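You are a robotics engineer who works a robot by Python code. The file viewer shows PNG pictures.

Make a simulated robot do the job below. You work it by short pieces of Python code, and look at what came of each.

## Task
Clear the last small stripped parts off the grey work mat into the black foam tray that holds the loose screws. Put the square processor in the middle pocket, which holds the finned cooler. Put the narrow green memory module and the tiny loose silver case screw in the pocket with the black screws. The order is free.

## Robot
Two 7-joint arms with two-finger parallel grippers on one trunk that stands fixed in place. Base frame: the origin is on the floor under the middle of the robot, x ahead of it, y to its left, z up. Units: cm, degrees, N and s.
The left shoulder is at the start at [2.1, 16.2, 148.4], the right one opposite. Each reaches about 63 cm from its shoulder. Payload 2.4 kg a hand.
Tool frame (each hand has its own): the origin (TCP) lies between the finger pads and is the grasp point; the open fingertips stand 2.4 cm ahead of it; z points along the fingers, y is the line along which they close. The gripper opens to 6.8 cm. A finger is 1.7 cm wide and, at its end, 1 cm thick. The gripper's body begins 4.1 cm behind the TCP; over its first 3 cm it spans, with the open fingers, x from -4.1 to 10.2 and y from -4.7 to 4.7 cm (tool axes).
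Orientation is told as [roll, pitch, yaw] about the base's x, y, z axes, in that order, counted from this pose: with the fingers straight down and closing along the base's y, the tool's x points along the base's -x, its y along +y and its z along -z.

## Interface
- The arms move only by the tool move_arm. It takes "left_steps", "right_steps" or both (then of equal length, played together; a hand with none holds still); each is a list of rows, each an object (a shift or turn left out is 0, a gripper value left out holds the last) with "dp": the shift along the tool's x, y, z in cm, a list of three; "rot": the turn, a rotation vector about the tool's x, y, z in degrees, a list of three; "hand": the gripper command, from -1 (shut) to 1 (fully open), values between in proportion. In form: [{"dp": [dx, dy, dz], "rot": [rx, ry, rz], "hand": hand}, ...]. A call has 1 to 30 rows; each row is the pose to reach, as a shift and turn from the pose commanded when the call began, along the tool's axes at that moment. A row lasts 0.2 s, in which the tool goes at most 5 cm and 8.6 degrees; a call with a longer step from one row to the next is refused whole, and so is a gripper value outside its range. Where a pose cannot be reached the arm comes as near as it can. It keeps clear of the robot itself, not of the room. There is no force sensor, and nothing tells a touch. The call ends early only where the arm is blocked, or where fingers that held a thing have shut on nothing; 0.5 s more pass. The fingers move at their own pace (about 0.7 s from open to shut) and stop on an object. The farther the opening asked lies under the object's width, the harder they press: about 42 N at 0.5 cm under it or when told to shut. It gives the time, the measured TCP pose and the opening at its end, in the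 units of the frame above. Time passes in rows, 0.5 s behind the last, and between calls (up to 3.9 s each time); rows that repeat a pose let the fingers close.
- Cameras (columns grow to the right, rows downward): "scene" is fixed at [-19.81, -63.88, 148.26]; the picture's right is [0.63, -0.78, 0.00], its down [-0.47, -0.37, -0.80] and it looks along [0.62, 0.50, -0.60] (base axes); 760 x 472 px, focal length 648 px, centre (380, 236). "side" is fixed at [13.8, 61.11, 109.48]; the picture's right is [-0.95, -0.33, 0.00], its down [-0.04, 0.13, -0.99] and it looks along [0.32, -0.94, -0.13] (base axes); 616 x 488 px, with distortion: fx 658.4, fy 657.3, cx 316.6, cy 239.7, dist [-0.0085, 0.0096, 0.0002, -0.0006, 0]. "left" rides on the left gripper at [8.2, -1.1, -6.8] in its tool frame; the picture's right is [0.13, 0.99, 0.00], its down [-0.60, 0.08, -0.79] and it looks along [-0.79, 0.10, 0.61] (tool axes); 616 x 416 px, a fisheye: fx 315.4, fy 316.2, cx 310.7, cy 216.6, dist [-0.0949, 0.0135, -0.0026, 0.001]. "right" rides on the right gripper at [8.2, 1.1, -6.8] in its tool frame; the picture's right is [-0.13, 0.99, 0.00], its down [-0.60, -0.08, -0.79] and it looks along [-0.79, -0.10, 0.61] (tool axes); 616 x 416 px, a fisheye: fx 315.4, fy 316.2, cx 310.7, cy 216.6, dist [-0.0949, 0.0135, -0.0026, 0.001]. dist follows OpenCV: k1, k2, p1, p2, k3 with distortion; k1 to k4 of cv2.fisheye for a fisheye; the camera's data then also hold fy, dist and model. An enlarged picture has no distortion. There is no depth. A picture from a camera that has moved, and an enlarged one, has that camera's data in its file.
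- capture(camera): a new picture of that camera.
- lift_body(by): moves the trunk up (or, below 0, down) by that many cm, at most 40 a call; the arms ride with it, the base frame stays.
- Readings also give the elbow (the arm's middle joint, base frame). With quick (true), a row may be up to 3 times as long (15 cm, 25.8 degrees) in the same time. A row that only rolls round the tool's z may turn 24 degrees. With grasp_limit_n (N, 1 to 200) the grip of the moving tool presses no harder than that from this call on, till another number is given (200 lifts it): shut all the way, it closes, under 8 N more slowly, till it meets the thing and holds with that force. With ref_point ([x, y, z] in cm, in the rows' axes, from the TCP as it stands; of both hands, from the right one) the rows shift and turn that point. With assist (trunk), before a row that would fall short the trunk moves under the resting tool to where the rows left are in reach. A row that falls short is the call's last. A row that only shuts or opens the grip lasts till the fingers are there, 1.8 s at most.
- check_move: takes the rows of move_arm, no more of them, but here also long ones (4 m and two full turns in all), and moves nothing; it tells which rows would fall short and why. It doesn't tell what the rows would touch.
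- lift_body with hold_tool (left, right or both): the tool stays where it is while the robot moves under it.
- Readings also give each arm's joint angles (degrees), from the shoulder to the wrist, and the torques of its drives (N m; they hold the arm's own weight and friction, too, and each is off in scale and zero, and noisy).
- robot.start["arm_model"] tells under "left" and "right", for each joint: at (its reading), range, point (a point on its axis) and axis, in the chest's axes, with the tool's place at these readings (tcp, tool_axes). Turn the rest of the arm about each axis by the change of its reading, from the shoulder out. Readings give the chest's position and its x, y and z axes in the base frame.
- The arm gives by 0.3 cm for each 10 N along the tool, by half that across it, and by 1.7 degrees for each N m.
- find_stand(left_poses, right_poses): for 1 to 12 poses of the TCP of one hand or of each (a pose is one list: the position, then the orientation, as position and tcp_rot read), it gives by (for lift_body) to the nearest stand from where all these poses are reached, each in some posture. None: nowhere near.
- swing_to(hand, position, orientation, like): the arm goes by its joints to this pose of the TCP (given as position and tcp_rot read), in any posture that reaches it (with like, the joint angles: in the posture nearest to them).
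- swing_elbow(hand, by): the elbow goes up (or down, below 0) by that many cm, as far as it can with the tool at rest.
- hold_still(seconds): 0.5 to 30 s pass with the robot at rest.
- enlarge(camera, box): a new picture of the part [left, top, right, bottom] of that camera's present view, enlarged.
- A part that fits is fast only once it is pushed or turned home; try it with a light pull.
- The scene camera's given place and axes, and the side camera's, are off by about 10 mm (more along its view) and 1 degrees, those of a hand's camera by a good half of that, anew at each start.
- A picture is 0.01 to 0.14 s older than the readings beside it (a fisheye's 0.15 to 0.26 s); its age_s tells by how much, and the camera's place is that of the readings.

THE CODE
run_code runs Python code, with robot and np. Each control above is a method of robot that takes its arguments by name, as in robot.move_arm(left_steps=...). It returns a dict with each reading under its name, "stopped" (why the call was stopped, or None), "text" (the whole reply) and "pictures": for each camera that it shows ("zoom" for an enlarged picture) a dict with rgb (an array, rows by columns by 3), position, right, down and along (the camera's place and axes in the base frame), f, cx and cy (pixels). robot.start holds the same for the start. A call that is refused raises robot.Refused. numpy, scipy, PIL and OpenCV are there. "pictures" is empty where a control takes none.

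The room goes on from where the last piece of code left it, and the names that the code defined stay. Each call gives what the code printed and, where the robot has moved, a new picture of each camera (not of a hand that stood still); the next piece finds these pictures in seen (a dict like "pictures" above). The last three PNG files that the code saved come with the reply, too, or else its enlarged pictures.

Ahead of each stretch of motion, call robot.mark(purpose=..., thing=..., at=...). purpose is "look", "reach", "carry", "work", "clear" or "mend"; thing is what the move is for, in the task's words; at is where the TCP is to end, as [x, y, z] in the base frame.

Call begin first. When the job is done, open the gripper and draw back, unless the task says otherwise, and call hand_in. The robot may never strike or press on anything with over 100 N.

Request:
begin()

```text
The code runs in /workdir/runs/start0.
time: 0.0
left_position: [22.65, -0.41, 109.55]
left_tcp_rot: [0.2, 0.1, 0.1]
left_gripper_width: 6.78
left_joint angles: [5.0, 0.7, -42.5, 97.6, 3.9, -100.6, 43.1]
left_joint torques: [3.29, -2.8, -0.18, 2.99, 0.02, -0.09, -0.11]
left_elbow: [5.72, 14.78, 124.73]
right_position: [28.83, -31.15, 115.66]
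right_tcp_rot: [0.1, 0.1, 0.1]
right_gripper_width: 6.83
right_joint angles: [24.6, 66.9, -45.4, 97.7, 65.8, -75.2, 24.4]
right_joint torques: [4.37, 5.06, 3.69, 1.2, 0.04, -0.02, -0.03]
right_elbow: [8.47, -37.46, 139.11]
trunk travel left (down, up): [-69.7, 15.3]
chest position: [0.55, -0.25, 148.43]
chest axes: [[1.0, 0.0002, -0.0056], [-0.0002, 1.0, 0.0021], [0.0056, -0.0021, 1.0]]
at 0 s; pictures: scene, right, left, side
```

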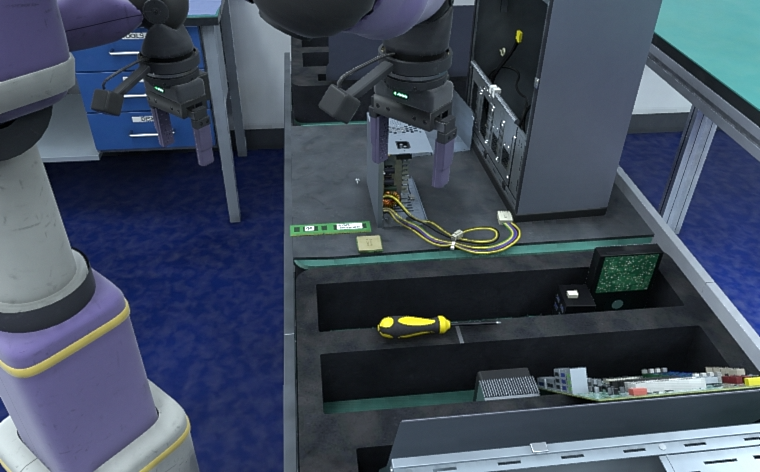

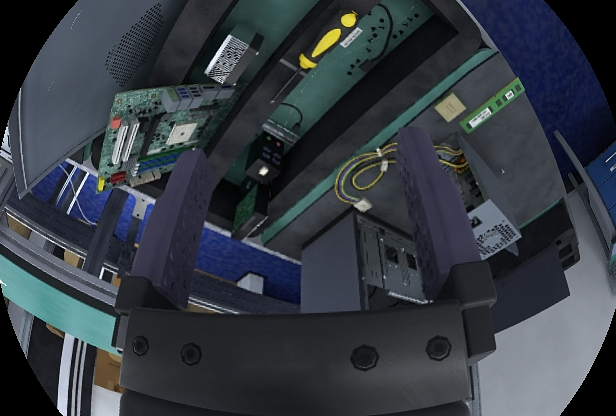

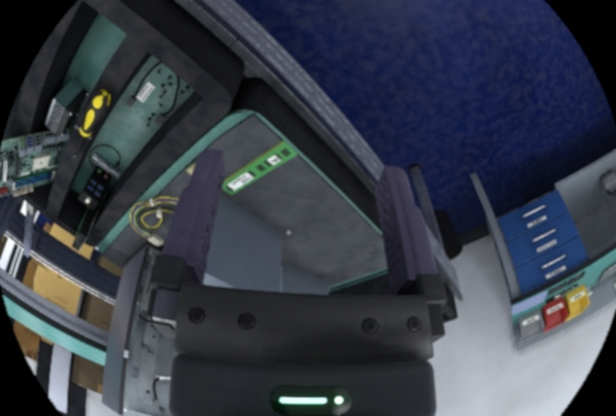

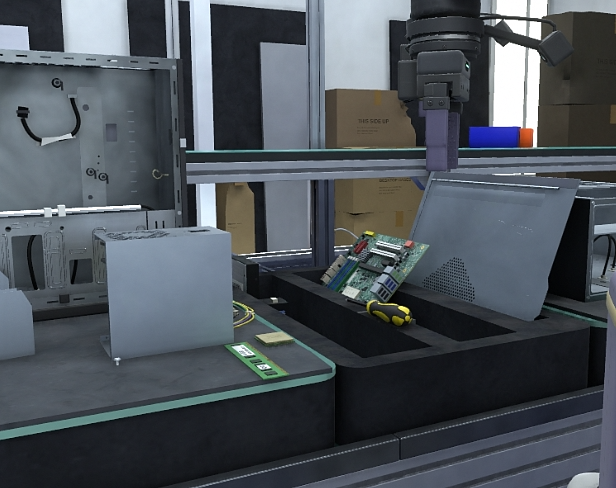

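```python
print(robot.start.keys())
for k,v in robot.start.items():
    if k not in('pictures','text'): print(k,v)
for c,p in robot.start['pictures'].items():
    print(c,{k:v for k,v in p.items() if k!='rgb'})
from PIL import Image
z1=robot.enlarge(camera='scene',box=[280,160,440,270])
z2=robot.enlarge(camera='side',box=[200,310,320,400])
z3=robot.enlarge(camera='side',box=[80,330,160,390])
print({k:v for k,v in z1['pictures']['zoom'].items() if k!='rgb'}, z1['pictures']['zoom']['rgb'].shape)
```

```text
dict_keys(['stopped', 'text', 'time', 'left_position', 'left_tcp_rot', 'left_gripper_width', 'left_joint angles', 'left_joint torques', 'left_elbow', 'right_position', 'right_tcp_rot', 'right_gripper_width', 'right_joint angles', 'right_joint torques', 'right_elbow', 'trunk travel left (down, up)', 'chest position', 'chest axes', 'pictures', 'arm_model'])
stopped None
time 0.0
left_position [22.65, -0.41, 109.55]
left_tcp_rot [0.2, 0.1, 0.1]
left_gripper_width 6.78
left_joint angles [5.0, 0.7, -42.5, 97.6, 3.9, -100.6, 43.1]
left_joint torques [3.29, -2.8, -0.18, 2.99, 0.02, -0.09, -0.11]
left_elbow [5.72, 14.78, 124.73]
right_position [28.83, -31.15, 115.66]
right_tcp_rot [0.1, 0.1, 0.1]
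right_gripper_width 6.83
right_joint angles [24.6, 66.9, -45.4, 97.7, 65.8, -75.2, 24.4]
right_joint torques [4.37, 5.06, 3.69, 1.2, 0.04, -0.02, -0.03]
right_elbow [8.47, -37.46, 139.11]
trunk travel left (down, up) [-69.7, 15.3]
chest position [0.55, -0.25, 148.43]
chest axes [[1.0, 0.0002, -0.0056], [-0.0002, 1.0, 0.0021], [0.0056, -0.0021, 1.0]]
arm_model {'left': {'at': [5.04, 0.72, -42.47, 97.65, 3.87, -100.63, 43.06], 'range': [[-66.0, 170.0], [-23.0, 147.0], [-147.0, 147.0], [2.0, 144.0], [-164.0, 164.0], [-115.0, 115.0], [-172.0, 172.0]], 'point': [[1.59, 10.43, 0.01], [1.59, 16.54, 0.0], [2.24, 16.62, -7.15], [5.68, 15.02, -23.67], [11.24, 10.08, -24.88], [22.0, 0.01, -21.99], [22.04, -0.01, -27.49]], 'axis': [[0.0, -1.0, 0.0021], [0.9959, 0.0002, 0.0907], [-0.0907, -0.0104, 0.9958], [-0.6716, -0.7377, -0.0689], [-0.7167, 0.6704, -0.1919], [-0.6827, -0.7307, -0.0026], [-0.0073, 0.0032, 1.0]], 'slides': [False, False, False, False, False, False, False], 'tcp': [22.12, -0.04, -38.59], 'tool_axes': [[-1.0, -0.0001, -0.0073], [0.0, 1.0, -0.0032], [0.0073, -0.0032, -1.0]]}, 'right': {'at': [24.65, 66.87, -45.41, 97.68, 65.79, -75.23, 24.43], 'range': [[-66.0, 170.0], [-23.0, 147.0], [-147.0, 147.0], [2.0, 144.0], [-164.0, 164.0], [-115.0, 115.0], [-172.0, 172.0]], 'point': [[1.59, -9.79, 0.05], [1.59, -15.91, 0.07], [2.77, -22.51, -2.48], [7.92, -37.19, -9.2], [14.9, -36.66, -12.0], [28.14, -30.66, -15.76], [28.17, -30.68, -21.26]], 'axis': [[0.0, -1.0, 0.0021], [-0.9077, -0.0009, -0.4196], [0.1648, -0.9204, -0.3546], [0.3756, -0.2739, 0.8854], [0.8818, 0.3996, -0.2505], [0.4142, -0.9102, 0.0059], [0.0067, -0.0035, -1.0]], 'slides': [False, False, False, False, False, False, False], 'tcp': [28.25, -30.72, -32.36], 'tool_axes': [[-1.0, -0.0007, -0.0067], [-0.0007, 1.0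, -0.0035], [0.0067, -0.0035, -1.0]]}}
scene {'position': array([-19.81, -63.88, 148.26]), 'right': array([ 0.6265, -0.7794,  0.    ]), 'down': array([-0.4657, -0.3743, -0.8019]), 'along': array([ 0.625 ,  0.5024, -0.5975]), 'f': 648.4, 'cx': 380.0, 'cy': 236.0, 'age_s': 0.132}
right {'position': array([ 20.68, -30.17, 122.46]), 'right': array([1.269e-01, 9.919e-01, 8.000e-04]), 'down': array([ 0.6048, -0.078 ,  0.7926]), 'along': array([ 0.7862, -0.1001, -0.6098]), 'f': 315.4, 'cx': 310.7, 'cy': 216.6, 'fy': 316.2, 'dist': array([-0.0949,  0.0135, -0.0026,  0.001 ]), 'model': 'fisheye', 'age_s': 0.181}
left {'position': array([ 14.4 ,  -1.47, 116.1 ]), 'right': array([-0.1301,  0.9915,  0.0026]), 'down': array([0.6049, 0.0773, 0.7925]), 'along': array([ 0.7856,  0.1047, -0.6098]), 'f': 315.4, 'cx': 310.7, 'cy': 216.6, 'fy': 316.2, 'dist': array([-0.0949,  0.0135, -0.0026,  0.001 ]), 'model': 'fisheye', 'age_s': 0.178}
side {'position': array([ 13.8 ,  61.11, 109.48]), 'right': array([-0.9455, -0.3256,  0.    ]), 'down': array([-0.0436,  0.1267, -0.991 ]), 'along': array([ 0.3227, -0.937 , -0.134 ]), 'f': 658.4, 'cx': 316.6, 'cy': 239.7, 'fy': 657.3, 'dist': array([-0.0085,  0.0096,  0.0002, -0.0006,  0.    ]), 'model': 'radial', 'age_s': 0.106}
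{'position': array([-19.81, -63.88, 148.26]), 'right': array([ 0.6265, -0.7794,  0.    ]), 'down': array([-0.4657, -0.3743, -0.8019]), 'along': array([ 0.625 ,  0.5024, -0.5975]), 'f': 2782.2, 'cx': 465.8, 'cy': 326.1, 'age_s': 0.132} (472, 760, 3)
at 0 s; pictures: 002_zoom.png, 003_zoom.png, 004_zoom.png
```

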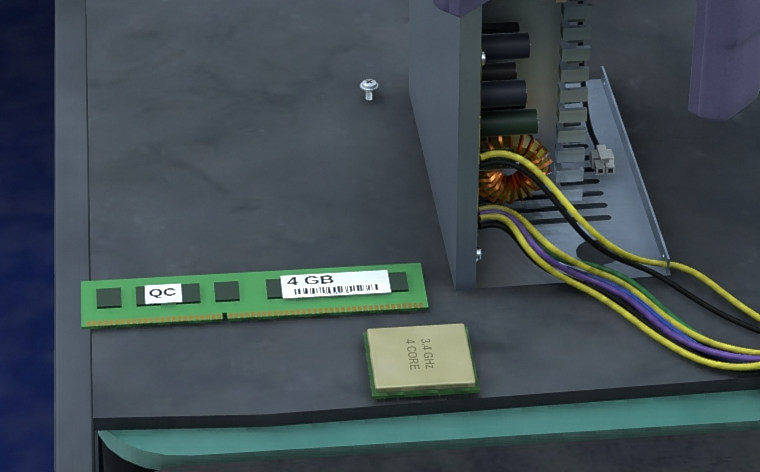

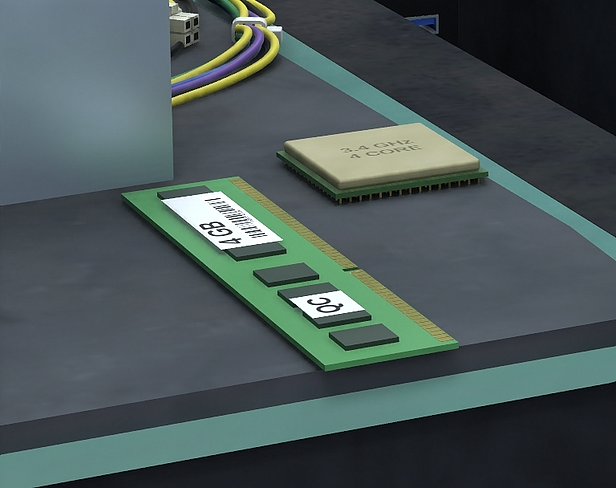

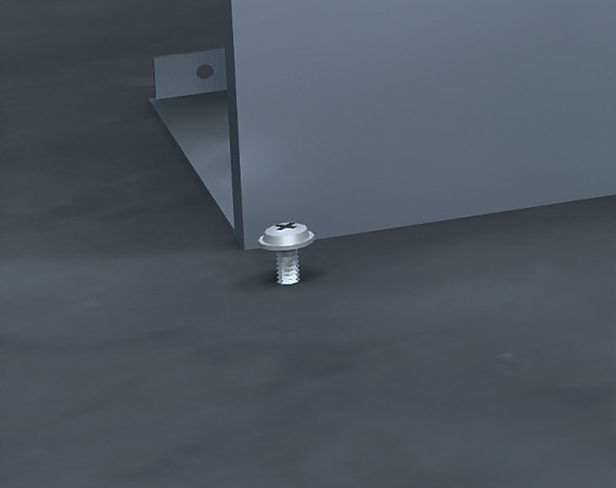

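```python
import cv2, numpy as np
from scipy.spatial.transform import Rotation as Rot
def ray(p,u,v):
    fx=p['f'];fy=p.get('fy',fx)
    K=np.array([[fx,0,p['cx']],[0,fy,p['cy']],[0,0,1.]])
    pt=np.array([[[u,v]]],float)
    if p.get('model')=='fisheye': n=cv2.fisheye.undistortPoints(pt,K,np.array(p['dist'],float))[0,0]
    elif p.get('dist') is not None: n=cv2.undistortPoints(pt,K,np.array(p['dist'],float))[0,0]
    else: n=np.array([(u-p['cx'])/fx,(v-p['cy'])/fy])
    d=n[0]*np.array(p['right'])+n[1]*np.array(p['down'])+np.array(p['along'])
    return np.array(p['position'],float),d/np.linalg.norm(d)
def proj(p,X):
    X=np.atleast_2d(np.array(X,float))-p['position']
    c=np.stack([X@p['right'],X@p['down'],X@p['along']],1)
    fx=p['f'];fy=p.get('fy',fx)
    K=np.array([[fx,0,p['cx']],[0,fy,p['cy']],[0,0,1.]])
    if p.get('model')=='fisheye': return cv2.fisheye.projectPoints(c[None],np.zeros(3),np.zeros(3),K,np.array(p['dist'],float))[0][0]
    d=p.get('dist'); d=np.zeros(5) if d is None else np.array(d,float)
    return cv2.projectPoints(c,np.zeros(3),np.zeros(3),K,d)[0][:,0]
def tri(*obs):
    A=np.zeros((3,3));b=np.zeros(3);R=[]
    for p,u,v in obs:
        o,d=ray(p,u,v);M=np.eye(3)-np.outer(d,d);A+=M;b+=M@o;R.append((o,M))
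    X=np.linalg.solve(A,b)
    return X.round(2),[round(float(np.linalg.norm(M@(X-o))),2) for o,M in R]
def onz(p,u,v,z):
    o,d=ray(p,u,v);return (o+d*(z-o[2])/d[2]).round(2)
Z1,Z2,Z3=[z['pictures']['zoom'] for z in (z1,z2,z3)]
S=robot.start['pictures']
print('screw head',tri((Z1,369,83),(Z3,286,228)),'tip',tri((Z1,369,100),(Z3,288,283)))
print('ram', tri((Z1,81,282),(Z2,325,366)),tri((Z1,82,326),(Z2,458,343)),tri((Z1,421,263),(Z2,122,194)),tri((Z1,428,307),(Z2,238,177)))
print('cpu',tri((Z1,364,330),(Z2,338,195)),tri((Z1,372,397),(Z2,488,173)),tri((Z1,468,325),(Z2,277,152)))
def zoom(cam,box):
    return robot.enlarge(camera=cam,box=box)['pictures']['zoom']
ZL1=zoom('left',[180,110,340,260]);ZR1=zoom('right',[400,60,560,200]);ZR2=zoom('right',[180,0,460,200])
```

```text
screw head (array([56.56,  2.55, 86.54]), [0.65, 0.65]) tip (array([56.55,  2.55, 85.72]), [0.67, 0.67])
ram (array([39.24,  2.23, 86.07]), [0.74, 0.74]) (array([37.24,  0.13, 86.08]), [0.74, 0.74]) (array([48.47, -7.07, 85.99]), [0.71, 0.71]) (array([46.45, -9.12, 85.99]), [0.75, 0.75])
cpu (array([43.59, -8.34, 86.12]), [0.68, 0.68]) (array([ 40.87, -11.12,  86.06]), [0.78, 0.78]) (array([ 46.37, -11.12,  86.08]), [0.72, 0.72])
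at 0 s; pictures: 005_zoom.png, 006_zoom.png, 007_zoom.png
```

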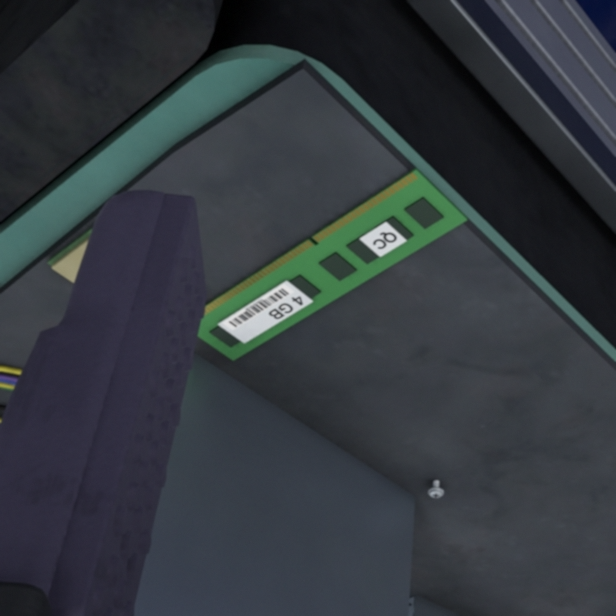

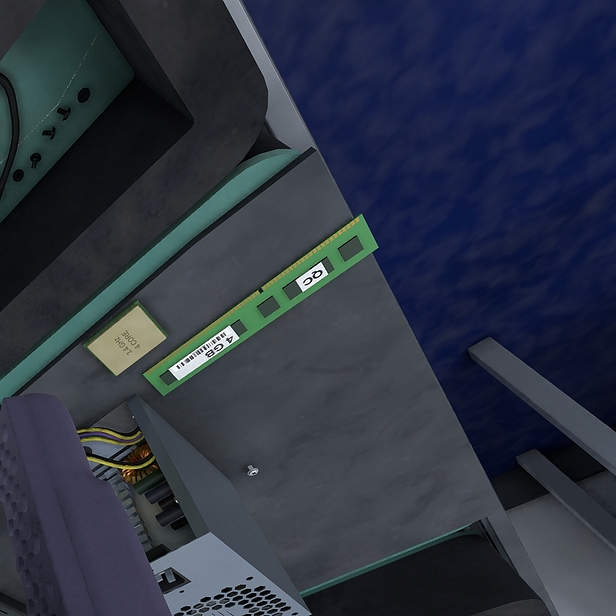

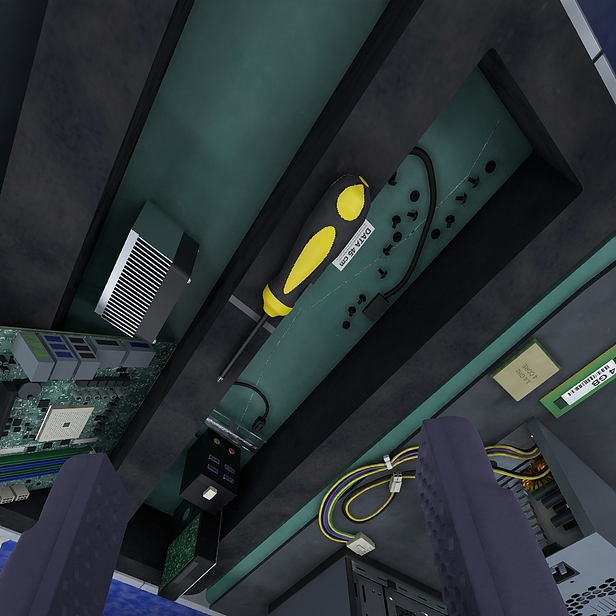

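```python
ZS2=zoom('scene',[280,240,560,420]);ZL2=zoom('left',[30,0,270,200]);ZD2=zoom('side',[300,240,600,460])
```

```text
at 0 s; pictures: 008_zoom.png, 009_zoom.png, 010_zoom.png
```

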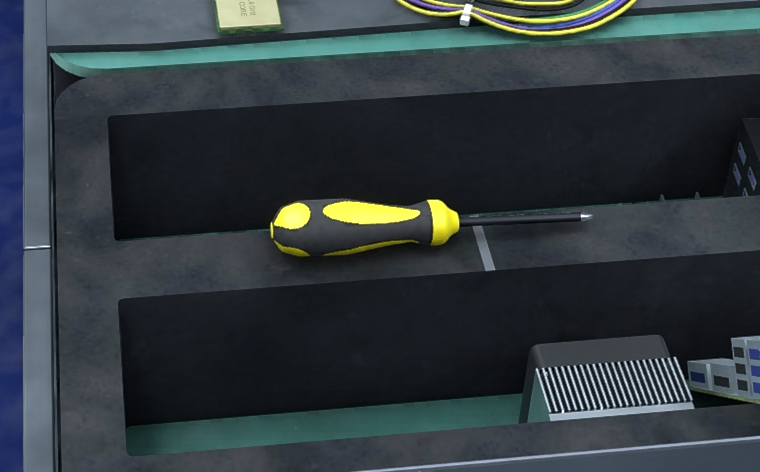

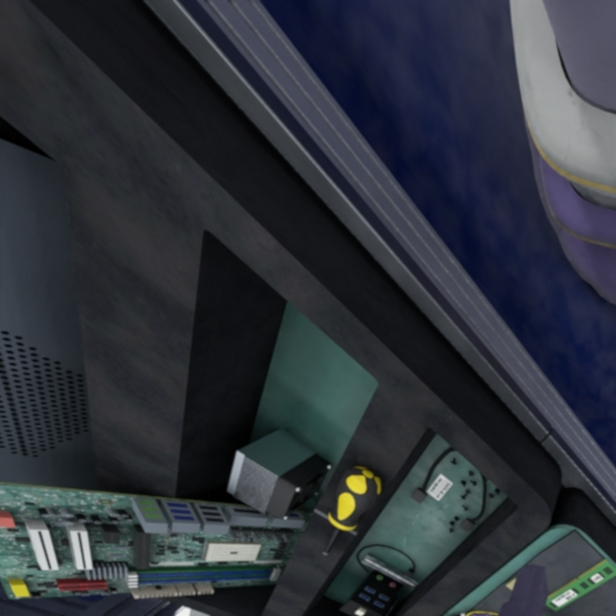

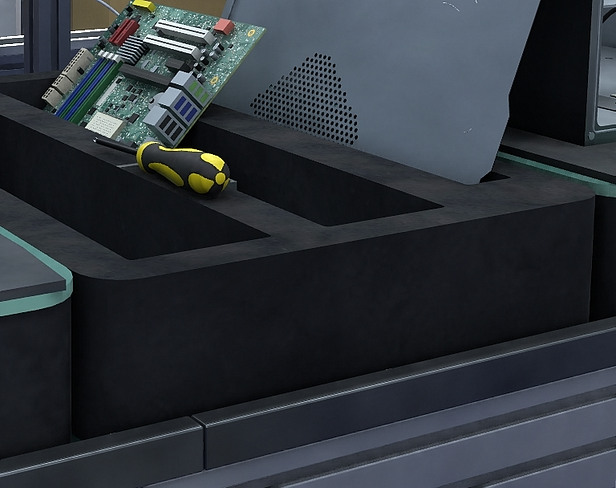

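```python
from scipy.optimize import least_squares
PIC={'Z1':(Z1,'scene'),'Z2':(Z2,'side'),'Z3':(Z3,'side'),'ZL1':(ZL1,'left'),'ZR1':(ZR1,'right'),'ZR2':(ZR2,'right'),'ZS2':(ZS2,'scene'),'ZL2':(ZL2,'left'),'ZD2':(ZD2,'side')}
OBS={
'ramA':[('Z1',81,282),('Z2',325,366),('ZL1',467,219),('ZR1',378,248)],
'ramB':[('Z1',82,326),('Z2',458,343),('ZL1',417,170),('ZR1',361,214)],
'ramC':[('Z1',421,263),('Z2',122,194),('ZL1',234,360),('ZR1',163,396)],
'ramD':[('Z1',428,307),('Z2',238,177),('ZR1',143,374)],
'screw':[('Z1',369,83),('Z3',286,227),('ZL1',435,493),('ZR1',254,471)],
'cpu1':[('Z1',364,330),('Z2',338,195),('ZR1',168,337)],
'cpu2':[('Z1',372,397),('Z2',488,173),('ZR1',137,301)],
'cpu3':[('Z1',468,325),('Z2',277,152),('ZR1',115,377)],
'p1a':[('ZS2',108,116),('ZD2',128,260),('ZR2',583,190),('ZR1',194,122)],
'p1b':[('ZS2',114,240),('ZD2',271,236),('ZR2',491,47),('ZL2',430,428)],
'p2a':[('ZS2',118,299),('ZD2',326,227)],
'p2b':[('ZS2',126,456),('ZD2',445,207),('ZL2',205,230)],
'sdtip':[('ZS2',593,216),('ZR2',219,382),('ZL2',325,555),('ZD2',94,140)],
}
CAMS=['scene','side','left','right']
def corr(p,x):
    # x: shift (3) and turn (3, deg) in the camera's own axes
    q=dict(p);M=np.stack([p['right'],p['down'],p['along']],1)
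    U,_,Vt=np.linalg.svd(M);M=U@Vt
    q['position']=np.array(p['position'])+M@x[:3]
    M2=M@Rot.from_rotvec(np.radians(x[3:6])).as_matrix()
    q['right'],q['down'],q['along']=M2[:,0],M2[:,1],M2[:,2]
    return q
def bundle(OBS,extra=None):
    names=list(OBS)
    X0=[tri(*[(PIC[n][0],u,v) for n,u,v in OBS[k]])[0] for k in names]
    def res(z):
        c={k:z[6*i:6*i+6] for i,k in enumerate(CAMS)};X=z[24:].reshape(-1,3);r=[]
        P={n:corr(p,c[k]) for n,(p,k) in PIC.items()}
        for k,x in zip(names,X):
            for n,u,v in OBS[k]:
                r+=list((proj(P[n],x)[0]-[u,v])/1.5)
        for k in CAMS:
            s=np.array([.6,.6,1,.6,.6,.6]) if k in('scene','side') else np.array([.33,.33,.4,.33,.33,.33])
            r+=list(c[k]/s)
        if extra: r+=extra(c,dict(zip(names,X)),P)
        return np.array(r)
    s=least_squares(res,np.r_[np.zeros(24),np.ravel(X0)],loss='soft_l1',f_scale=2)
    cov=np.linalg.inv(s.jac.T@s.jac);sd=np.sqrt(np.diag(cov))
    c={k:s.x[6*i:6*i+6] for i,k in enumerate(CAMS)};X=dict(zip(names,s.x[24:].reshape(-1,3)))
    for k in CAMS: print(k,c[k].round(2))
    for i,k in enumerate(names):
        print(k,X[k].round(2),sd[24+3*i:27+3*i].round(2),[ (n,(proj(corr(PIC[n][0],c[PIC[n][1]]),X[k])[0]-[u,v]).round(0).tolist()) for n,u,v in OBS[k]])
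    return c,X
C,X=bundle(OBS)
```

```text
scene [ 0.47  0.21 -0.16  0.32  1.07 -0.39]
side [-0.15  0.02 -0.06 -0.02  0.37  0.23]
left [-0.12  0.1  -1.91  0.05  0.16 -0.1 ]
right [ 0.34 -0.16  0.72  0.13 -0.28 -0.04]
ramA [40.37  0.35 85.84] [0.44 0.31 0.44] [('Z1', [0.0, -0.0]), ('Z2', [0.0, 0.0]), ('ZL1', [0.0, 0.0]), ('ZR1', [-1.0, -1.0])]
ramB [38.28 -1.72 85.86] [0.42 0.31 0.44] [('Z1', [-1.0, 0.0]), ('Z2', [-0.0, -0.0]), ('ZL1', [-1.0, 0.0]), ('ZR1', [0.0, -0.0])]
ramC [49.62 -9.   85.89] [0.5  0.31 0.47] [('Z1', [0.0, -0.0]), ('Z2', [-0.0, -0.0]), ('ZL1', [-0.0, -1.0]), ('ZR1', [0.0, -1.0])]
ramD [ 47.52 -11.04  85.91] [0.48 0.3  0.46] [('Z1', [0.0, -1.0]), ('Z2', [0.0, 0.0]), ('ZR1', [-0.0, -0.0])]
screw [58.06  0.61 86.4 ] [0.56 0.34 0.48] [('Z1', [1.0, -1.0]), ('Z3', [1.0, 0.0]), ('ZL1', [2.0, 0.0]), ('ZR1', [-1.0, 1.0])]
cpu1 [ 44.61 -10.27  85.99] [0.46 0.3  0.46] [('Z1', [-0.0, 2.0]), ('Z2', [-1.0, -1.0]), ('ZR1', [0.0, -1.0])]
cpu2 [ 41.82 -13.03  85.97] [0.45 0.3  0.45] [('Z1', [1.0, -1.0]), ('Z2', [0.0, 0.0]), ('ZR1', [0.0, -1.0])]
cpu3 [ 47.4  -13.05  86.01] [0.48 0.3  0.46] [('Z1', [-0.0, 1.0]), ('Z2', [-0.0, -0.0]), ('ZR1', [-0.0, -1.0])]
p1a [ 32.89 -12.28  84.92] [0.41 0.29 0.45] [('ZS2', [-0.0, 0.0]), ('ZD2', [2.0, 0.0]), ('ZR2', [-0.0, 0.0]), ('ZR1', [1.0, 1.0])]
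p1b [ 25.77 -19.33  84.98] [0.39 0.29 0.45] [('ZS2', [0.0, 0.0]), ('ZD2', [0.0, 0.0]), ('ZR2', [1.0, 1.0]), ('ZL2', [-1.0, -0.0])]
p2a [ 22.81 -22.29  85.01] [0.39 0.31 0.45] [('ZS2', [0.0, -0.0]), ('ZD2', [0.0, 0.0])]
p2b [ 15.88 -29.13  85.05] [0.39 0.32 0.46] [('ZS2', [0.0, -0.0]), ('ZD2', [0.0, 0.0]), ('ZL2', [-0.0, -0.0])]
sdtip [ 42.49 -38.13  85.71] [0.49 0.37 0.5 ] [('ZS2', [-0.0, -0.0]), ('ZR2', [-1.0, 1.0]), ('ZL2', [0.0, -0.0]), ('ZD2', [0.0, 0.0])]
at 0 s; pictures: none, as the robot has not moved
```

```python
R0=np.diag([-1.,1,-1])
def Rtool(rpy): return Rot.from_euler('xyz',rpy,degrees=True).as_matrix()@R0
def rpy_of(R): return Rot.from_matrix(R@R0).as_euler('xyz',degrees=True)
def tag(p,cam,st):
    p=dict(p);p['cam']=cam
    p['M']=Rtool(st[cam+'_tcp_rot']) if cam in('left','right') else np.stack([S[cam]['right'],S[cam]['down'],S[cam]['along']],1)
    if cam in('left','right'): p['tcp']=np.array(st[cam+'_position'])
    return p
for n in PIC: PIC[n]=(tag(PIC[n][0],PIC[n][1],robot.start),PIC[n][1])
def corr(p,x):
    q=dict(p);M=p['M']
    q['position']=np.array(p['position'])+M@x[:3]
    Rr=Rot.from_rotvec(M@np.radians(x[3:6])).as_matrix()
    for k in('right','down','along'): q[k]=Rr@p[k]
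    return q
C,X=bundle(OBS)
print(ZL1['along'],ZL2['along'],S['left']['along'])
```

```text
scene [ 0.51  0.2   0.04  0.31  1.07 -0.35]
side [-0.28  0.08 -0.   -0.08  0.35  0.23]
left [ 1.23 -0.21 -1.1   0.    0.09 -0.14]
right [-0.59  0.35  0.72  0.18  0.09  0.23]
ramA [40.5   0.4  85.72] [0.43 0.32 0.49] [('Z1', [0.0, -0.0]), ('Z2', [-0.0, 0.0]), ('ZL1', [0.0, 0.0]), ('ZR1', [-0.0, -1.0])]
ramB [38.41 -1.67 85.74] [0.42 0.31 0.49] [('Z1', [-1.0, 0.0]), ('Z2', [-0.0, -0.0]), ('ZL1', [-1.0, 0.0]), ('ZR1', [0.0, -0.0])]
ramC [49.75 -8.95 85.76] [0.49 0.31 0.51] [('Z1', [0.0, -0.0]), ('Z2', [-0.0, -0.0]), ('ZL1', [-0.0, -0.0]), ('ZR1', [0.0, -1.0])]
ramD [ 47.65 -10.99  85.78] [0.48 0.31 0.51] [('Z1', [0.0, -1.0]), ('Z2', [0.0, 0.0]), ('ZR1', [-0.0, -0.0])]
screw [58.19  0.66 86.28] [0.55 0.34 0.53] [('Z1', [1.0, -1.0]), ('Z3', [1.0, 0.0]), ('ZL1', [2.0, 1.0]), ('ZR1', [-1.0, 1.0])]
cpu1 [ 44.74 -10.21  85.86] [0.46 0.3  0.5 ] [('Z1', [-0.0, 2.0]), ('Z2', [-1.0, -1.0]), ('ZR1', [0.0, -1.0])]
cpu2 [ 41.95 -12.97  85.84] [0.45 0.3  0.5 ] [('Z1', [1.0, -1.0]), ('Z2', [0.0, 0.0]), ('ZR1', [0.0, -1.0])]
cpu3 [ 47.54 -12.99  85.87] [0.48 0.31 0.51] [('Z1', [-0.0, 1.0]), ('Z2', [-0.0, -0.0]), ('ZR1', [-0.0, -1.0])]
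p1a [ 33.02 -12.22  84.79] [0.41 0.3  0.49] [('ZS2', [-0.0, 0.0]), ('ZD2', [2.0, 0.0]), ('ZR2', [-0.0, 0.0]), ('ZR1', [1.0, 1.0])]
p1b [ 25.9  -19.26  84.85] [0.39 0.29 0.49] [('ZS2', [0.0, 0.0]), ('ZD2', [0.0, 0.0]), ('ZR2', [1.0, 1.0]), ('ZL2', [-1.0, -0.0])]
p2a [ 22.95 -22.21  84.88] [0.39 0.31 0.5 ] [('ZS2', [0.0, -0.0]), ('ZD2', [0.0, 0.0])]
p2b [ 16.03 -29.05  84.91] [0.39 0.32 0.5 ] [('ZS2', [0.0, -0.0]), ('ZD2', [0.0, 0.0]), ('ZL2', [0.0, -0.0])]
sdtip [ 42.62 -38.07  85.56] [0.48 0.37 0.55] [('ZS2', [-0.0, -0.0]), ('ZR2', [-1.0, 1.0]), ('ZL2', [0.0, -0.0]), ('ZD2', [0.0, 0.0])]
[ 0.7856  0.1047 -0.6098] [ 0.7856  0.1047 -0.6098] [ 0.7856  0.1047 -0.6098]
at 0 s; pictures: none, as the robot has not moved
```

```python
st=robot.start
def zoom(cam,box,name=None):
    p=tag(robot.enlarge(camera=cam,box=box)['pictures']['zoom'],cam,st)
    if name: PIC[name]=(p,cam)
    return p
F1=zoom('right',[150,100,470,320],'F1');F2=zoom('left',[150,110,470,330],'F2');F3=zoom('scene',[350,100,480,200],'F3')
```

```text
at 0 s; pictures: 011_zoom.png, 012_zoom.png, 013_zoom.png
```

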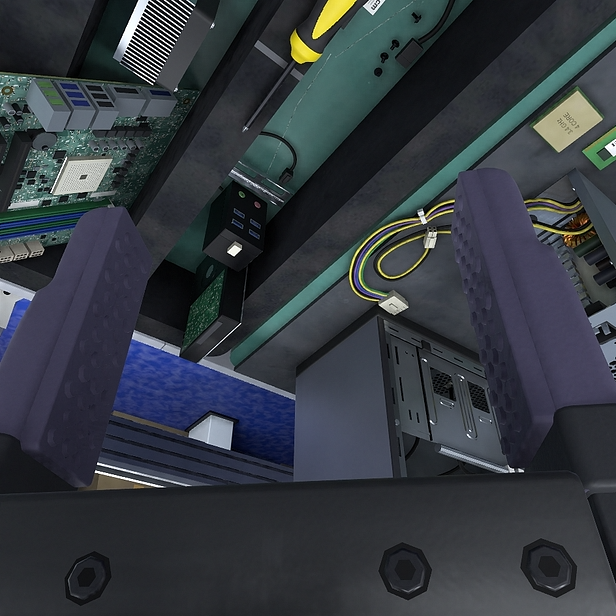

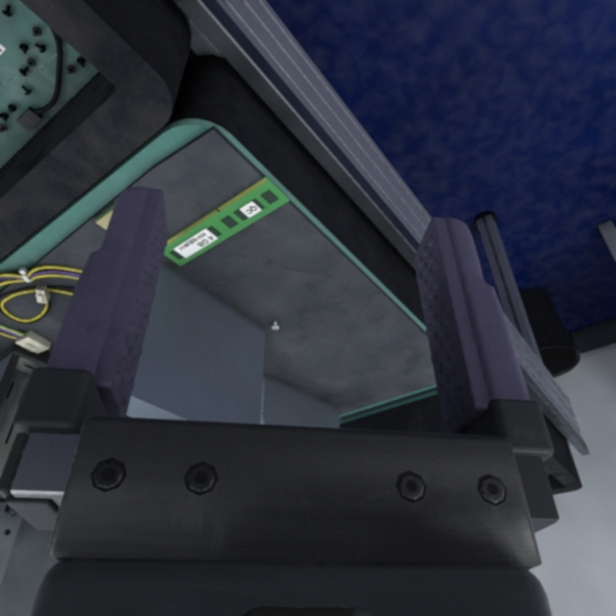

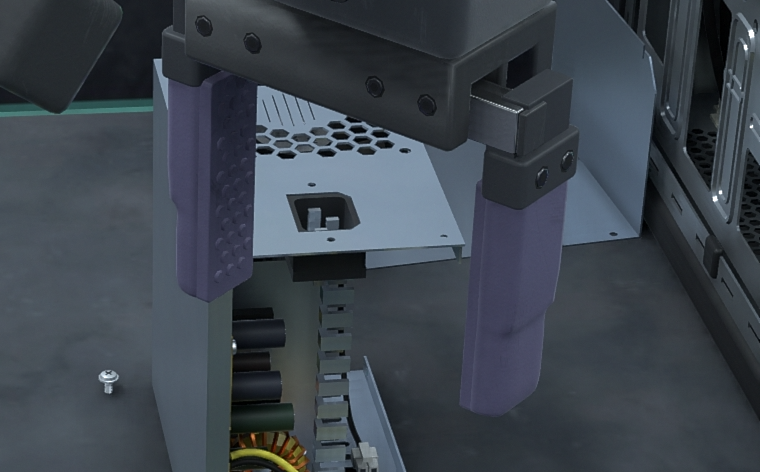

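```python
F4=zoom('scene',[120,85,250,175],'F4');F5=zoom('side',[390,85,500,185],'F5')
```

```text
at 0 s; pictures: 014_zoom.png, 015_zoom.png
```

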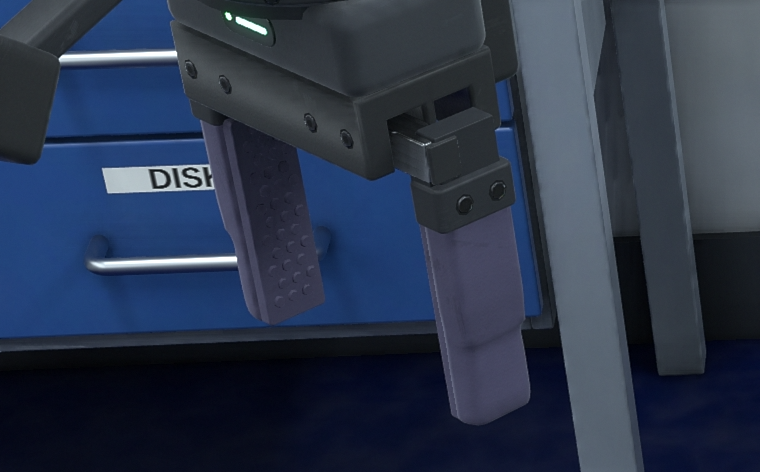

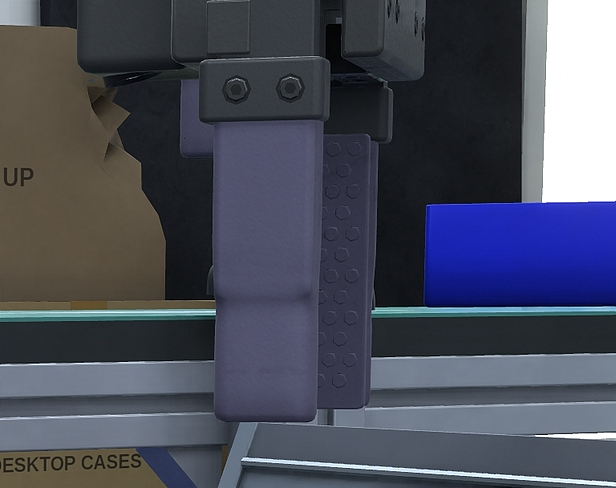

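```python
PIC['R0']=(tag(S['right'],'right',st),'right')
def T2B(hand,v,s=None):
    s=s or st
    return np.array(s[hand+'_position'])+np.array(v)@Rtool(s[hand+'_tcp_rot']).T
BOLT=[('F2','left',[(108,474),(201,477),(411,486),(492,489)]),('F4','left',[(346,139),(310,122),(224,84),(190,69)]),
('F1','right',[None,(88,577),(406,571),(549,568)]),('F3','right',[(427,104),(374,87),(252,42),(203,25)])]
TIPS=[('F1','right',[.8,-3.41,2.35],(125,207),4),('F1','right',[.8,3.41,2.35],(458,173),4),('F2','left',[.8,-3.39,2.35],(162,190),4),('F2','left',[.8,3.39,2.35],(433,218),4),
('F4','left',[.8,3.39,2.35],(268,324),3),('F4','left',[-.8,3.39,2.35],(325,302),3),('F4','left',[.8,-3.39,2.35],(451,415),3),
('F3','right',[.8,3.41,2.35],(209,301),3),('F3','right',[-.8,3.41,2.35],(252,279),3),('F3','right',[.8,-3.41,2.35],(460,405),3),
('F5','left',[0,4.0,2.4],(266,422),3),('F5','left',[.8,-3.39,2.35],(366,407),3)]
st0=robot.start
def bundle(OBS,verbose=True,extra=None):
    names=list(OBS)
    X0=[tri(*[(PIC[n][0],u,v) for n,u,v in OBS[k]])[0] for k in names]
    def parts(z):
        c={k:z[6*i:6*i+6] for i,k in enumerate(CAMS)};b=z[24:28];X=dict(zip(names,z[28:].reshape(-1,3)))
        P={n:corr(p,c[k]) for n,(p,k) in PIC.items()}
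        return c,b,X,P
    def res(z,show=False):
        c,b,X,P=parts(z);r=[]
        for k in names:
            for n,u,v in OBS[k]:
                e=proj(P[n],X[k])[0]-[u,v]
                dist=np.linalg.norm(X[k]-P[n]['position'])
                sg=np.hypot(1.5,P[n]['f']*(np.hypot(.04/dist,.001)) if P[n]['cam'] in('left','right') else 0)
                r+=list(e/sg)
        for n,h,pts in BOLT:
            for y,q in zip([-b[2],-b[1],b[1],b[2]],pts):
                if q:
                    e=proj(P[n],T2B(h,[b[0],y,b[3]],st0))[0]-q;r+=list(e/2)
                    if show: print('bolt',n,e.round(1))
        for n,h,v,q,sg in TIPS:
            e=proj(P[n],T2B(h,v,st0))[0]-q;r+=list(e/sg)
            if show: print('tip',n,e.round(1))
        for k in CAMS:
            p=PIC[{'scene':'Z1','side':'Z2','left':'F2','right':'F1'}[k]][0]
            d=p['M']@c[k][:3];d=np.array([d@p['right'],d@p['down'],d@p['along']])
            s=1 if k in('scene','side') else .6
            r+=list(d/(s*np.array([.6,.6,1.8])))+list(c[k][3:]/(.6*s))
        if extra: r+=extra(c,X,P)
        return np.array(r)
    s=least_squares(res,np.r_[np.zeros(24),[2,1.8,3.2,-4.5],np.ravel(X0)],loss='soft_l1',f_scale=2)
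    sd=np.sqrt(np.diag(np.linalg.inv(s.jac.T@s.jac)))
    c,b,X,P=parts(s.x);res(s.x,verbose);print('b',b.round(2))
    for k in CAMS: print(k,c[k].round(2))
    for i,k in enumerate(names):
        print(k,X[k].round(2),sd[28+3*i:31+3*i].round(2),[ (n,(proj(P[n],X[k])[0]-[u,v]).round(0).astype(int).tolist()) for n,u,v in OBS[k]])
    return c,X,P
C,X,P=bundle(OBS)
```

```text
bolt F2 [ 0.4 -0.3]
bolt F2 [-0.4  0.4]
bolt F2 [-0.1 -0.1]
bolt F2 [-0.2  0.2]
bolt F4 [-0.2  0.1]
bolt F4 [-0.4  0.7]
bolt F4 [-0.2 -0. ]
bolt F4 [-0.4 -0.5]
bolt F1 [0.1 1. ]
bolt F1 [-0.3 -0.2]
bolt F1 [ 0.2 -0.5]
bolt F3 [0.2 1. ]
bolt F3 [ 0.9 -0.6]
bolt F3 [0.  0.5]
bolt F3 [0.3 0.1]
tip F1 [ 2.2 -0.4]
tip F1 [-2.4 -0.3]
tip F2 [ 4.7 -0.2]
tip F2 [-3.2 -1.5]
tip F4 [3.4 1. ]
tip F4 [-0.7 -0.4]
tip F4 [-3.2 -1.2]
tip F3 [0.7 1.4]
tip F3 [ 0.7 -3.3]
tip F3 [-3.7 -0.7]
tip F5 [ 2.1 -0.2]
tip F5 [-2.7  0.7]
b [ 1.9   1.58  2.88 -5.03]
scene [ 0.94  0.4  -0.72  0.36  0.86 -0.5 ]
side [-0.29  0.32 -1.03 -0.25 -0.    0.38]
left [ 1.13  0.02 -0.9  -0.25  0.09 -0.37]
right [-1.05  0.34  0.73  0.17  0.33 -0.08]
ramA [40.89  0.91 85.15] [0.15 0.11 0.16] [('Z1', [0, 0]), ('Z2', [0, 0]), ('ZL1', [1, 0]), ('ZR1', [0, -1])]
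ramB [38.78 -1.19 85.17] [0.14 0.11 0.15] [('Z1', [0, 0]), ('Z2', [0, 0]), ('ZL1', [-1, 0]), ('ZR1', [0, 0])]
ramC [50.32 -8.52 85.17] [0.19 0.12 0.18] [('Z1', [0, 0]), ('Z2', [0, 0]), ('ZL1', [0, 0]), ('ZR1', [0, -1])]
ramD [ 48.21 -10.59  85.18] [0.18 0.12 0.17] [('Z1', [0, 0]), ('Z2', [0, 0]), ('ZR1', [0, 0])]
screw [58.8   1.25 85.75] [0.24 0.15 0.21] [('Z1', [1, -1]), ('Z3', [1, 1]), ('ZL1', [2, 1]), ('ZR1', [0, 1])]
cpu1 [45.25 -9.82 85.26] [0.16 0.11 0.16] [('Z1', [0, 2]), ('Z2', [-1, -1]), ('ZR1', [0, -2])]
cpu2 [ 42.44 -12.62  85.23] [0.15 0.11 0.16] [('Z1', [1, -1]), ('Z2', [0, 0]), ('ZR1', [0, -1])]
cpu3 [ 48.1  -12.62  85.27] [0.18 0.12 0.17] [('Z1', [0, 1]), ('Z2', [-1, -1]), ('ZR1', [0, -1])]
p1a [ 33.4  -11.88  84.15] [0.13 0.1  0.15] [('ZS2', [0, 0]), ('ZD2', [2, 0]), ('ZR2', [0, 0]), ('ZR1', [1, 1])]
p1b [ 26.22 -19.04  84.17] [0.12 0.09 0.14] [('ZS2', [1, 0]), ('ZD2', [1, 1]), ('ZR2', [1, 1]), ('ZL2', [-1, 0])]
p2a [ 23.24 -22.04  84.17] [0.13 0.11 0.15] [('ZS2', [0, 0]), ('ZD2', [0, 0])]
p2b [ 16.26 -29.01  84.16] [0.13 0.09 0.14] [('ZS2', [1, -1]), ('ZD2', [1, 1]), ('ZL2', [0, 0])]
sdtip [ 43.3  -38.09  84.83] [0.18 0.14 0.19] [('ZS2', [0, 0]), ('ZR2', [-1, 0]), ('ZL2', [0, 0]), ('ZD2', [0, 0])]
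at 0 s; pictures: none, as the robot has not moved
```

```python
U=np.array([1,-1,0])/2**.5;V=np.array([1,1,0])/2**.5;Zv=np.array([0,0,1.])
def uv(x): x=np.array(x);return np.array([x@U,x@V,x[2]]).round(2)
def B(u,v,z): return u*U+v*V+z*Zv
for k in X: print(k,uv(X[k]))
def onplane(p,a,b,n,d):
    o,r=ray(p,a,b);return o+r*(d-o@n)/(r@n)
print('floor p1',uv(onplane(P['ZR2'],535,152,V,15.22)),uv(onplane(P['ZR1'],134,76,V,15.22)))
print('floor p2',uv(onplane(P['ZS2'],128,426,V,0.85)),uv(onplane(P['ZS2'],518,395,V,0.85)),uv(onplane(P['ZL2'],288,302,V,-9.0)))
print('psu near bottom',[uv(tri((P['Z1'],457,290),(P['Z2'],173,178))[0])], 'far',uv(tri((P['Z3'],245,249),(P['ZL1'],415,493))[0]))
print('screw tip',uv(tri((P['Z1'],369,100),(P['Z3'],288,282))[0]))
print('mat corner',uv(tri((P['Z1'],93,419),(P['ZL1'],305,68),(P['ZR1'],317,152))[0]))
Ps=corr(tag(S['side'],'side',st),C['side']);Pc=corr(tag(S['scene'],'scene',st),C['scene'])
def ortho(p,u0,u1,v0,v1,z,sc=30,name='o.png',gam=.6,step=2):
    # picture: right = -v, up = +u
    vs=np.arange(v1,v0,-1/sc);us=np.arange(u1,u0,-1/sc)
    VV,UU=np.meshgrid(vs,us)
    pts=UU[...,None]*U+VV[...,None]*V+z*Zv
    q=proj(p,pts.reshape(-1,3)).reshape(*UU.shape,2).astype(np.float32)
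    im=cv2.remap(np.ascontiguousarray(p['rgb']),q[...,0],q[...,1],cv2.INTER_CUBIC)
    im=(255*(im/255.)**gam).astype(np.uint8);g=im.copy()
    for a in np.arange(np.ceil(u0/step)*step,u1,step):
        y=int(round((u1-a)*sc));cv2.line(g,(0,y),(im.shape[1],y),(255,255,0),1)
    for a in np.arange(np.ceil(v0/step)*step,v1,step):
        x=int(round((v1-a)*sc));cv2.line(g,(x,0),(x,im.shape[0]),(255,255,0),1)
    im=cv2.addWeighted(im,.75,g,.25,0)
    for a in np.arange(np.ceil(u0/step)*step,u1,step): cv2.putText(im,'%g'%a,(2,int((u1-a)*sc)-2),0,.4,(255,255,0))
    for a in np.arange(np.ceil(v0/step)*step,v1,step): cv2.putText(im,'%g'%a,(int((v1-a)*sc)+2,12),0,.4,(255,255,0))
    Image.fromarray(im).save(name);return im
_=ortho(P['ZR2'],30,60,-11,17,76.3,name='o1.png')
_=ortho(Pc,26,60,14,46,85.05,name='o2.png',sc=25)
ZD3=zoom('side',[80,210,300,390],'ZD3');Image.fromarray(ZD3['rgb']).save('o3.png')
```

```text
ramA [28.27 29.56 85.15]
ramB [28.27 26.58 85.17]
ramC [41.6  29.56 85.17]
ramD [41.58 26.6  85.18]
screw [40.7  42.46 85.75]
cpu1 [38.94 25.06 85.26]
cpu2 [38.93 21.09 85.23]
cpu3 [42.94 25.09 85.27]
p1a [32.02 15.22 84.15]
p1b [32.    5.08 84.17]
p2a [32.02  0.85 84.17]
p2b [32.01 -9.01 84.16]
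sdtip [57.55  3.69 84.83]
floor p1 [31.99 15.22 74.64] [32.04 15.22 74.12]
floor p2 [32.17  0.85 74.21] [53.89  0.85 74.15] [38.43 -9.   74.27]
psu near bottom [array([42.84, 27.84, 84.99])] far [42.51 42.77 84.85]
screw tip [40.68 42.46 84.88]
mat corner [28.64 21.28 84.83]
at 0 s; pictures: o1.png, o2.png, o3.png
```

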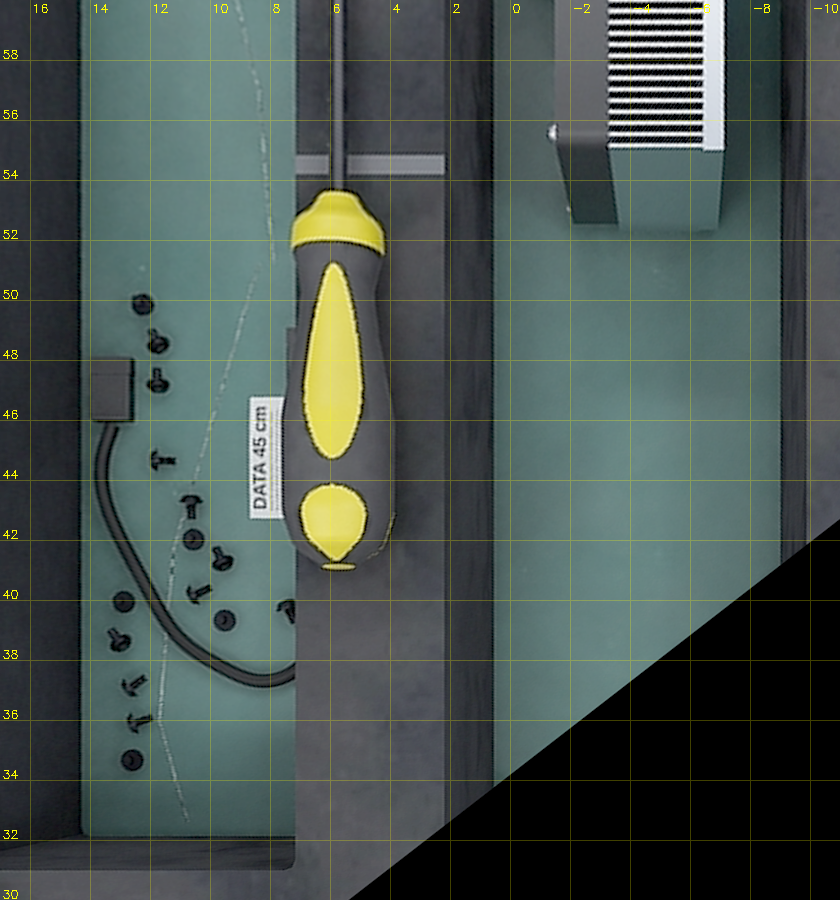

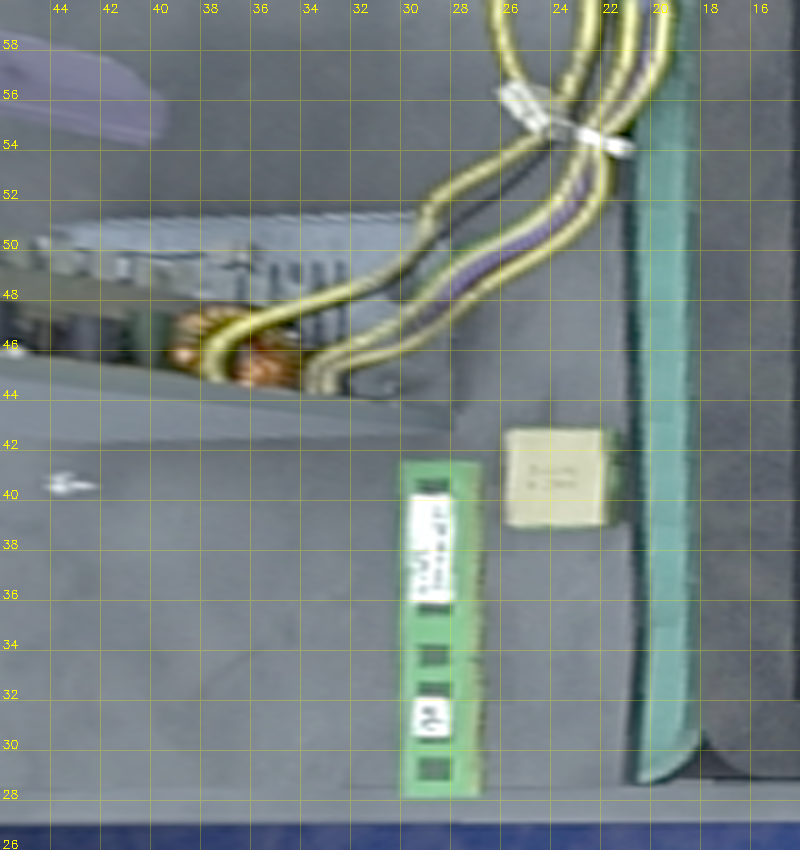

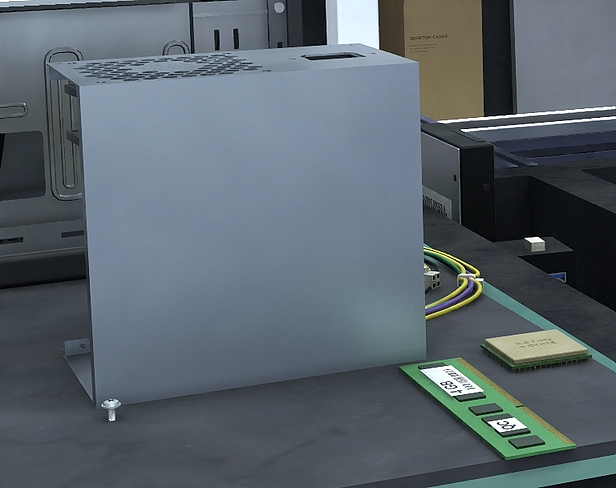

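```python
def bright(p,name,gam=.55,lines=None,c=None):
    im=(255*(p['rgb']/255.)**gam).astype(np.uint8).copy()
    if lines:
        q=corr(p,C[p['cam']])
        for L in lines:
            col=(255,255,0)
            if isinstance(L,tuple): L,col=L
            L=np.array(L,float)
            pts=np.concatenate([np.linspace(a,b,12) for a,b in zip(L[:-1],L[1:])]) if len(L)>1 else L
            w=proj(q,pts)
            if len(L)==1: cv2.circle(im,tuple(np.round(w[0]*16).astype(int)),48,col,1,cv2.LINE_AA,4)
            else: cv2.polylines(im,[np.round(w*16).astype(np.int32)],False,col,1,cv2.LINE_AA,4)
    Image.fromarray(im).save(name);return im
def rect(h,x0,x1,y0,y1,z): return T2B(h,[[x0,y0,z],[x1,y0,z],[x1,y1,z],[x0,y1,z],[x0,y0,z]])
G1=zoom('side',[370,0,600,185],'G1');G2=zoom('scene',[60,0,260,170],'G2');G3=zoom('scene',[290,0,500,190],'G3')
bright(G1,'g1.png',lines=[rect('left',-4.1,10.2,-4.7,4.7,-4.1)]);bright(G2,'g2.png',lines=[rect('left',-4.1,10.2,-4.7,4.7,-4.1)]);_=bright(G3,'g3.png',lines=[rect('right',-4.1,10.2,-4.7,4.7,-4.1)])
```

```text
at 0 s; pictures: g1.png, g2.png, g3.png
```

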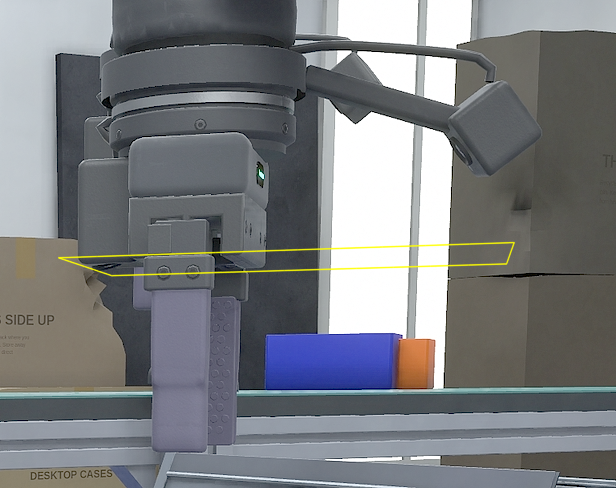

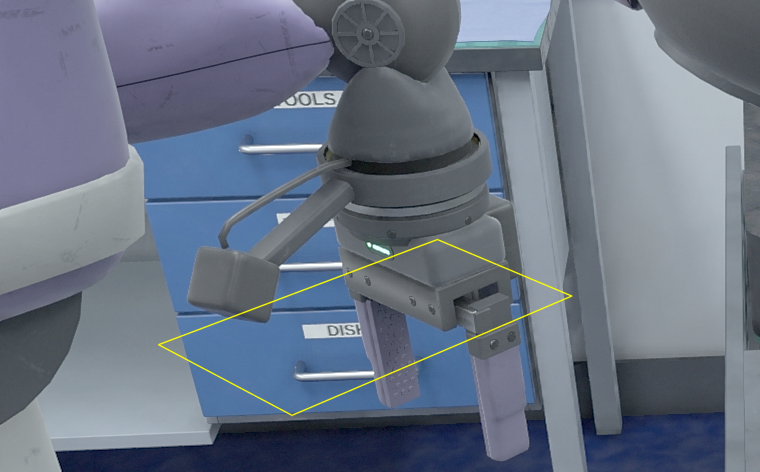

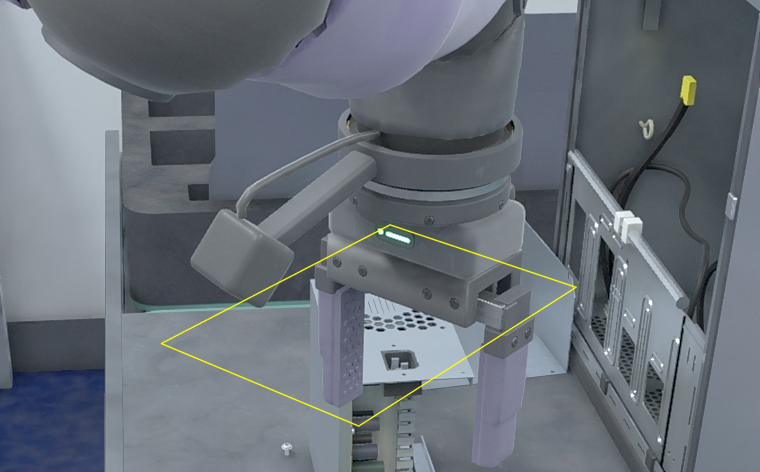

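```python
def boxl(x0,x1,y0,y1,z0,z1):
    L=[[[x0,y0,z],[x1,y0,z],[x1,y1,z],[x0,y1,z],[x0,y0,z]] for z in(z0,z1)]
    L+=[[[x,y,z0],[x,y,z1]] for x in(x0,x1) for y in(y0,y1)]
    return [np.array(l,float) for l in L]
def circ(r,z): t=np.linspace(0,2*np.pi,25);return np.stack([r*np.cos(t),r*np.sin(t),z+0*t],1)
def gmodel(h,w):
    s=-1 if h=='left' else 1
    L=boxl(-.85,.85,w/2,w/2+1,.5,2.4)+boxl(-.85,.85,-w/2-1,-w/2,.5,2.4)+boxl(-1,1,w/2,w/2+1.3,-5,.5)+boxl(-1,1,-w/2-1.3,-w/2,-5,.5)
    L+=boxl(-1.9,1.9,-3.6,3.6,-8,-4.1)+boxl(-4.1,-1.9,-1.8,1.8,-7.6,-4.1)+[circ(3.1,-8),circ(3.55,-9.8),circ(3.55,-11.1),circ(3.2,-13),circ(3.6,-16.6)]
    a=np.array([-.79,-.1*s,.61]);r=np.array([-.13*s,.99,0]);d=np.cross(a,r)
    L+=[np.array([8.2,1.1*s,-6.8])+l@np.stack([r,d,a]) for l in boxl(-1.2,1.2,-1.2,1.2,-2.4,0)]
    return L
for n,p,h in(('g1',G1,'left'),('g2',G2,'left'),('g3',G3,'right')):
    bright(p,n+'.png',lines=[T2B(h,l) for l in gmodel(h,6.8)])
def Rz(xdir,zdir=(0,0,-1)):
    z=np.array(zdir,float);z/=np.linalg.norm(z);x=np.array(xdir,float);x=x-z*(x@z);x/=np.linalg.norm(x);return np.stack([x,np.cross(z,x),z],1)
def pose(p,R): return [float(a) for a in list(p)+list(rpy_of(R))]
Ru=Rz(-U)
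cands={'ram':(B(35,28.1,87.3),Ru),'cpu':(B(40.9,23.1,87.3),Ru),'screw':(B(39.8,42.46,87.3),Rz(-U,U*np.sin(.35)-Zv*np.cos(.35))),'p1':(B(54,10.1,76.8),Ru),'p1b':(B(46,10.1,76.8),Ru),'p2':(B(46,-4.1,76.8),Ru)}
for k,(p,R) in cands.items():
    for h in('left','right'):
        r=robot.find_stand(**{h+'_poses':[pose(p,R)]});print(k,h,np.round(pose(p,R),1),r['text'])
```

```text
ram left [ 44.6  -4.9  87.3   0.    0.  -45. ] by: -50.0
ram right [ 44.6  -4.9  87.3   0.    0.  -45. ] by: -50.0
cpu left [ 45.3 -12.6  87.3   0.    0.  -45. ] by: None
cpu right [ 45.3 -12.6  87.3   0.    0.  -45. ] by: -50.0
screw left [ 58.2   1.9  87.3  -0.  -20.1 -45. ] by: None
screw right [ 58.2   1.9  87.3  -0.  -20.1 -45. ] by: None
p1 left [ 45.3 -31.   76.8   0.    0.  -45. ] by: None
p1 right [ 45.3 -31.   76.8   0.    0.  -45. ] by: -60.0
p1b left [ 39.7 -25.4  76.8   0.    0.  -45. ] by: None
p1b right [ 39.7 -25.4  76.8   0.    0.  -45. ] by: -50.0
p2 left [ 29.6 -35.4  76.8   0.    0.  -45. ] by: None
p2 right [ 29.6 -35.4  76.8   0.    0.  -45. ] by: -40.0
at 0 s; pictures: scene, side, g1.png, g2.png, g3.png
```

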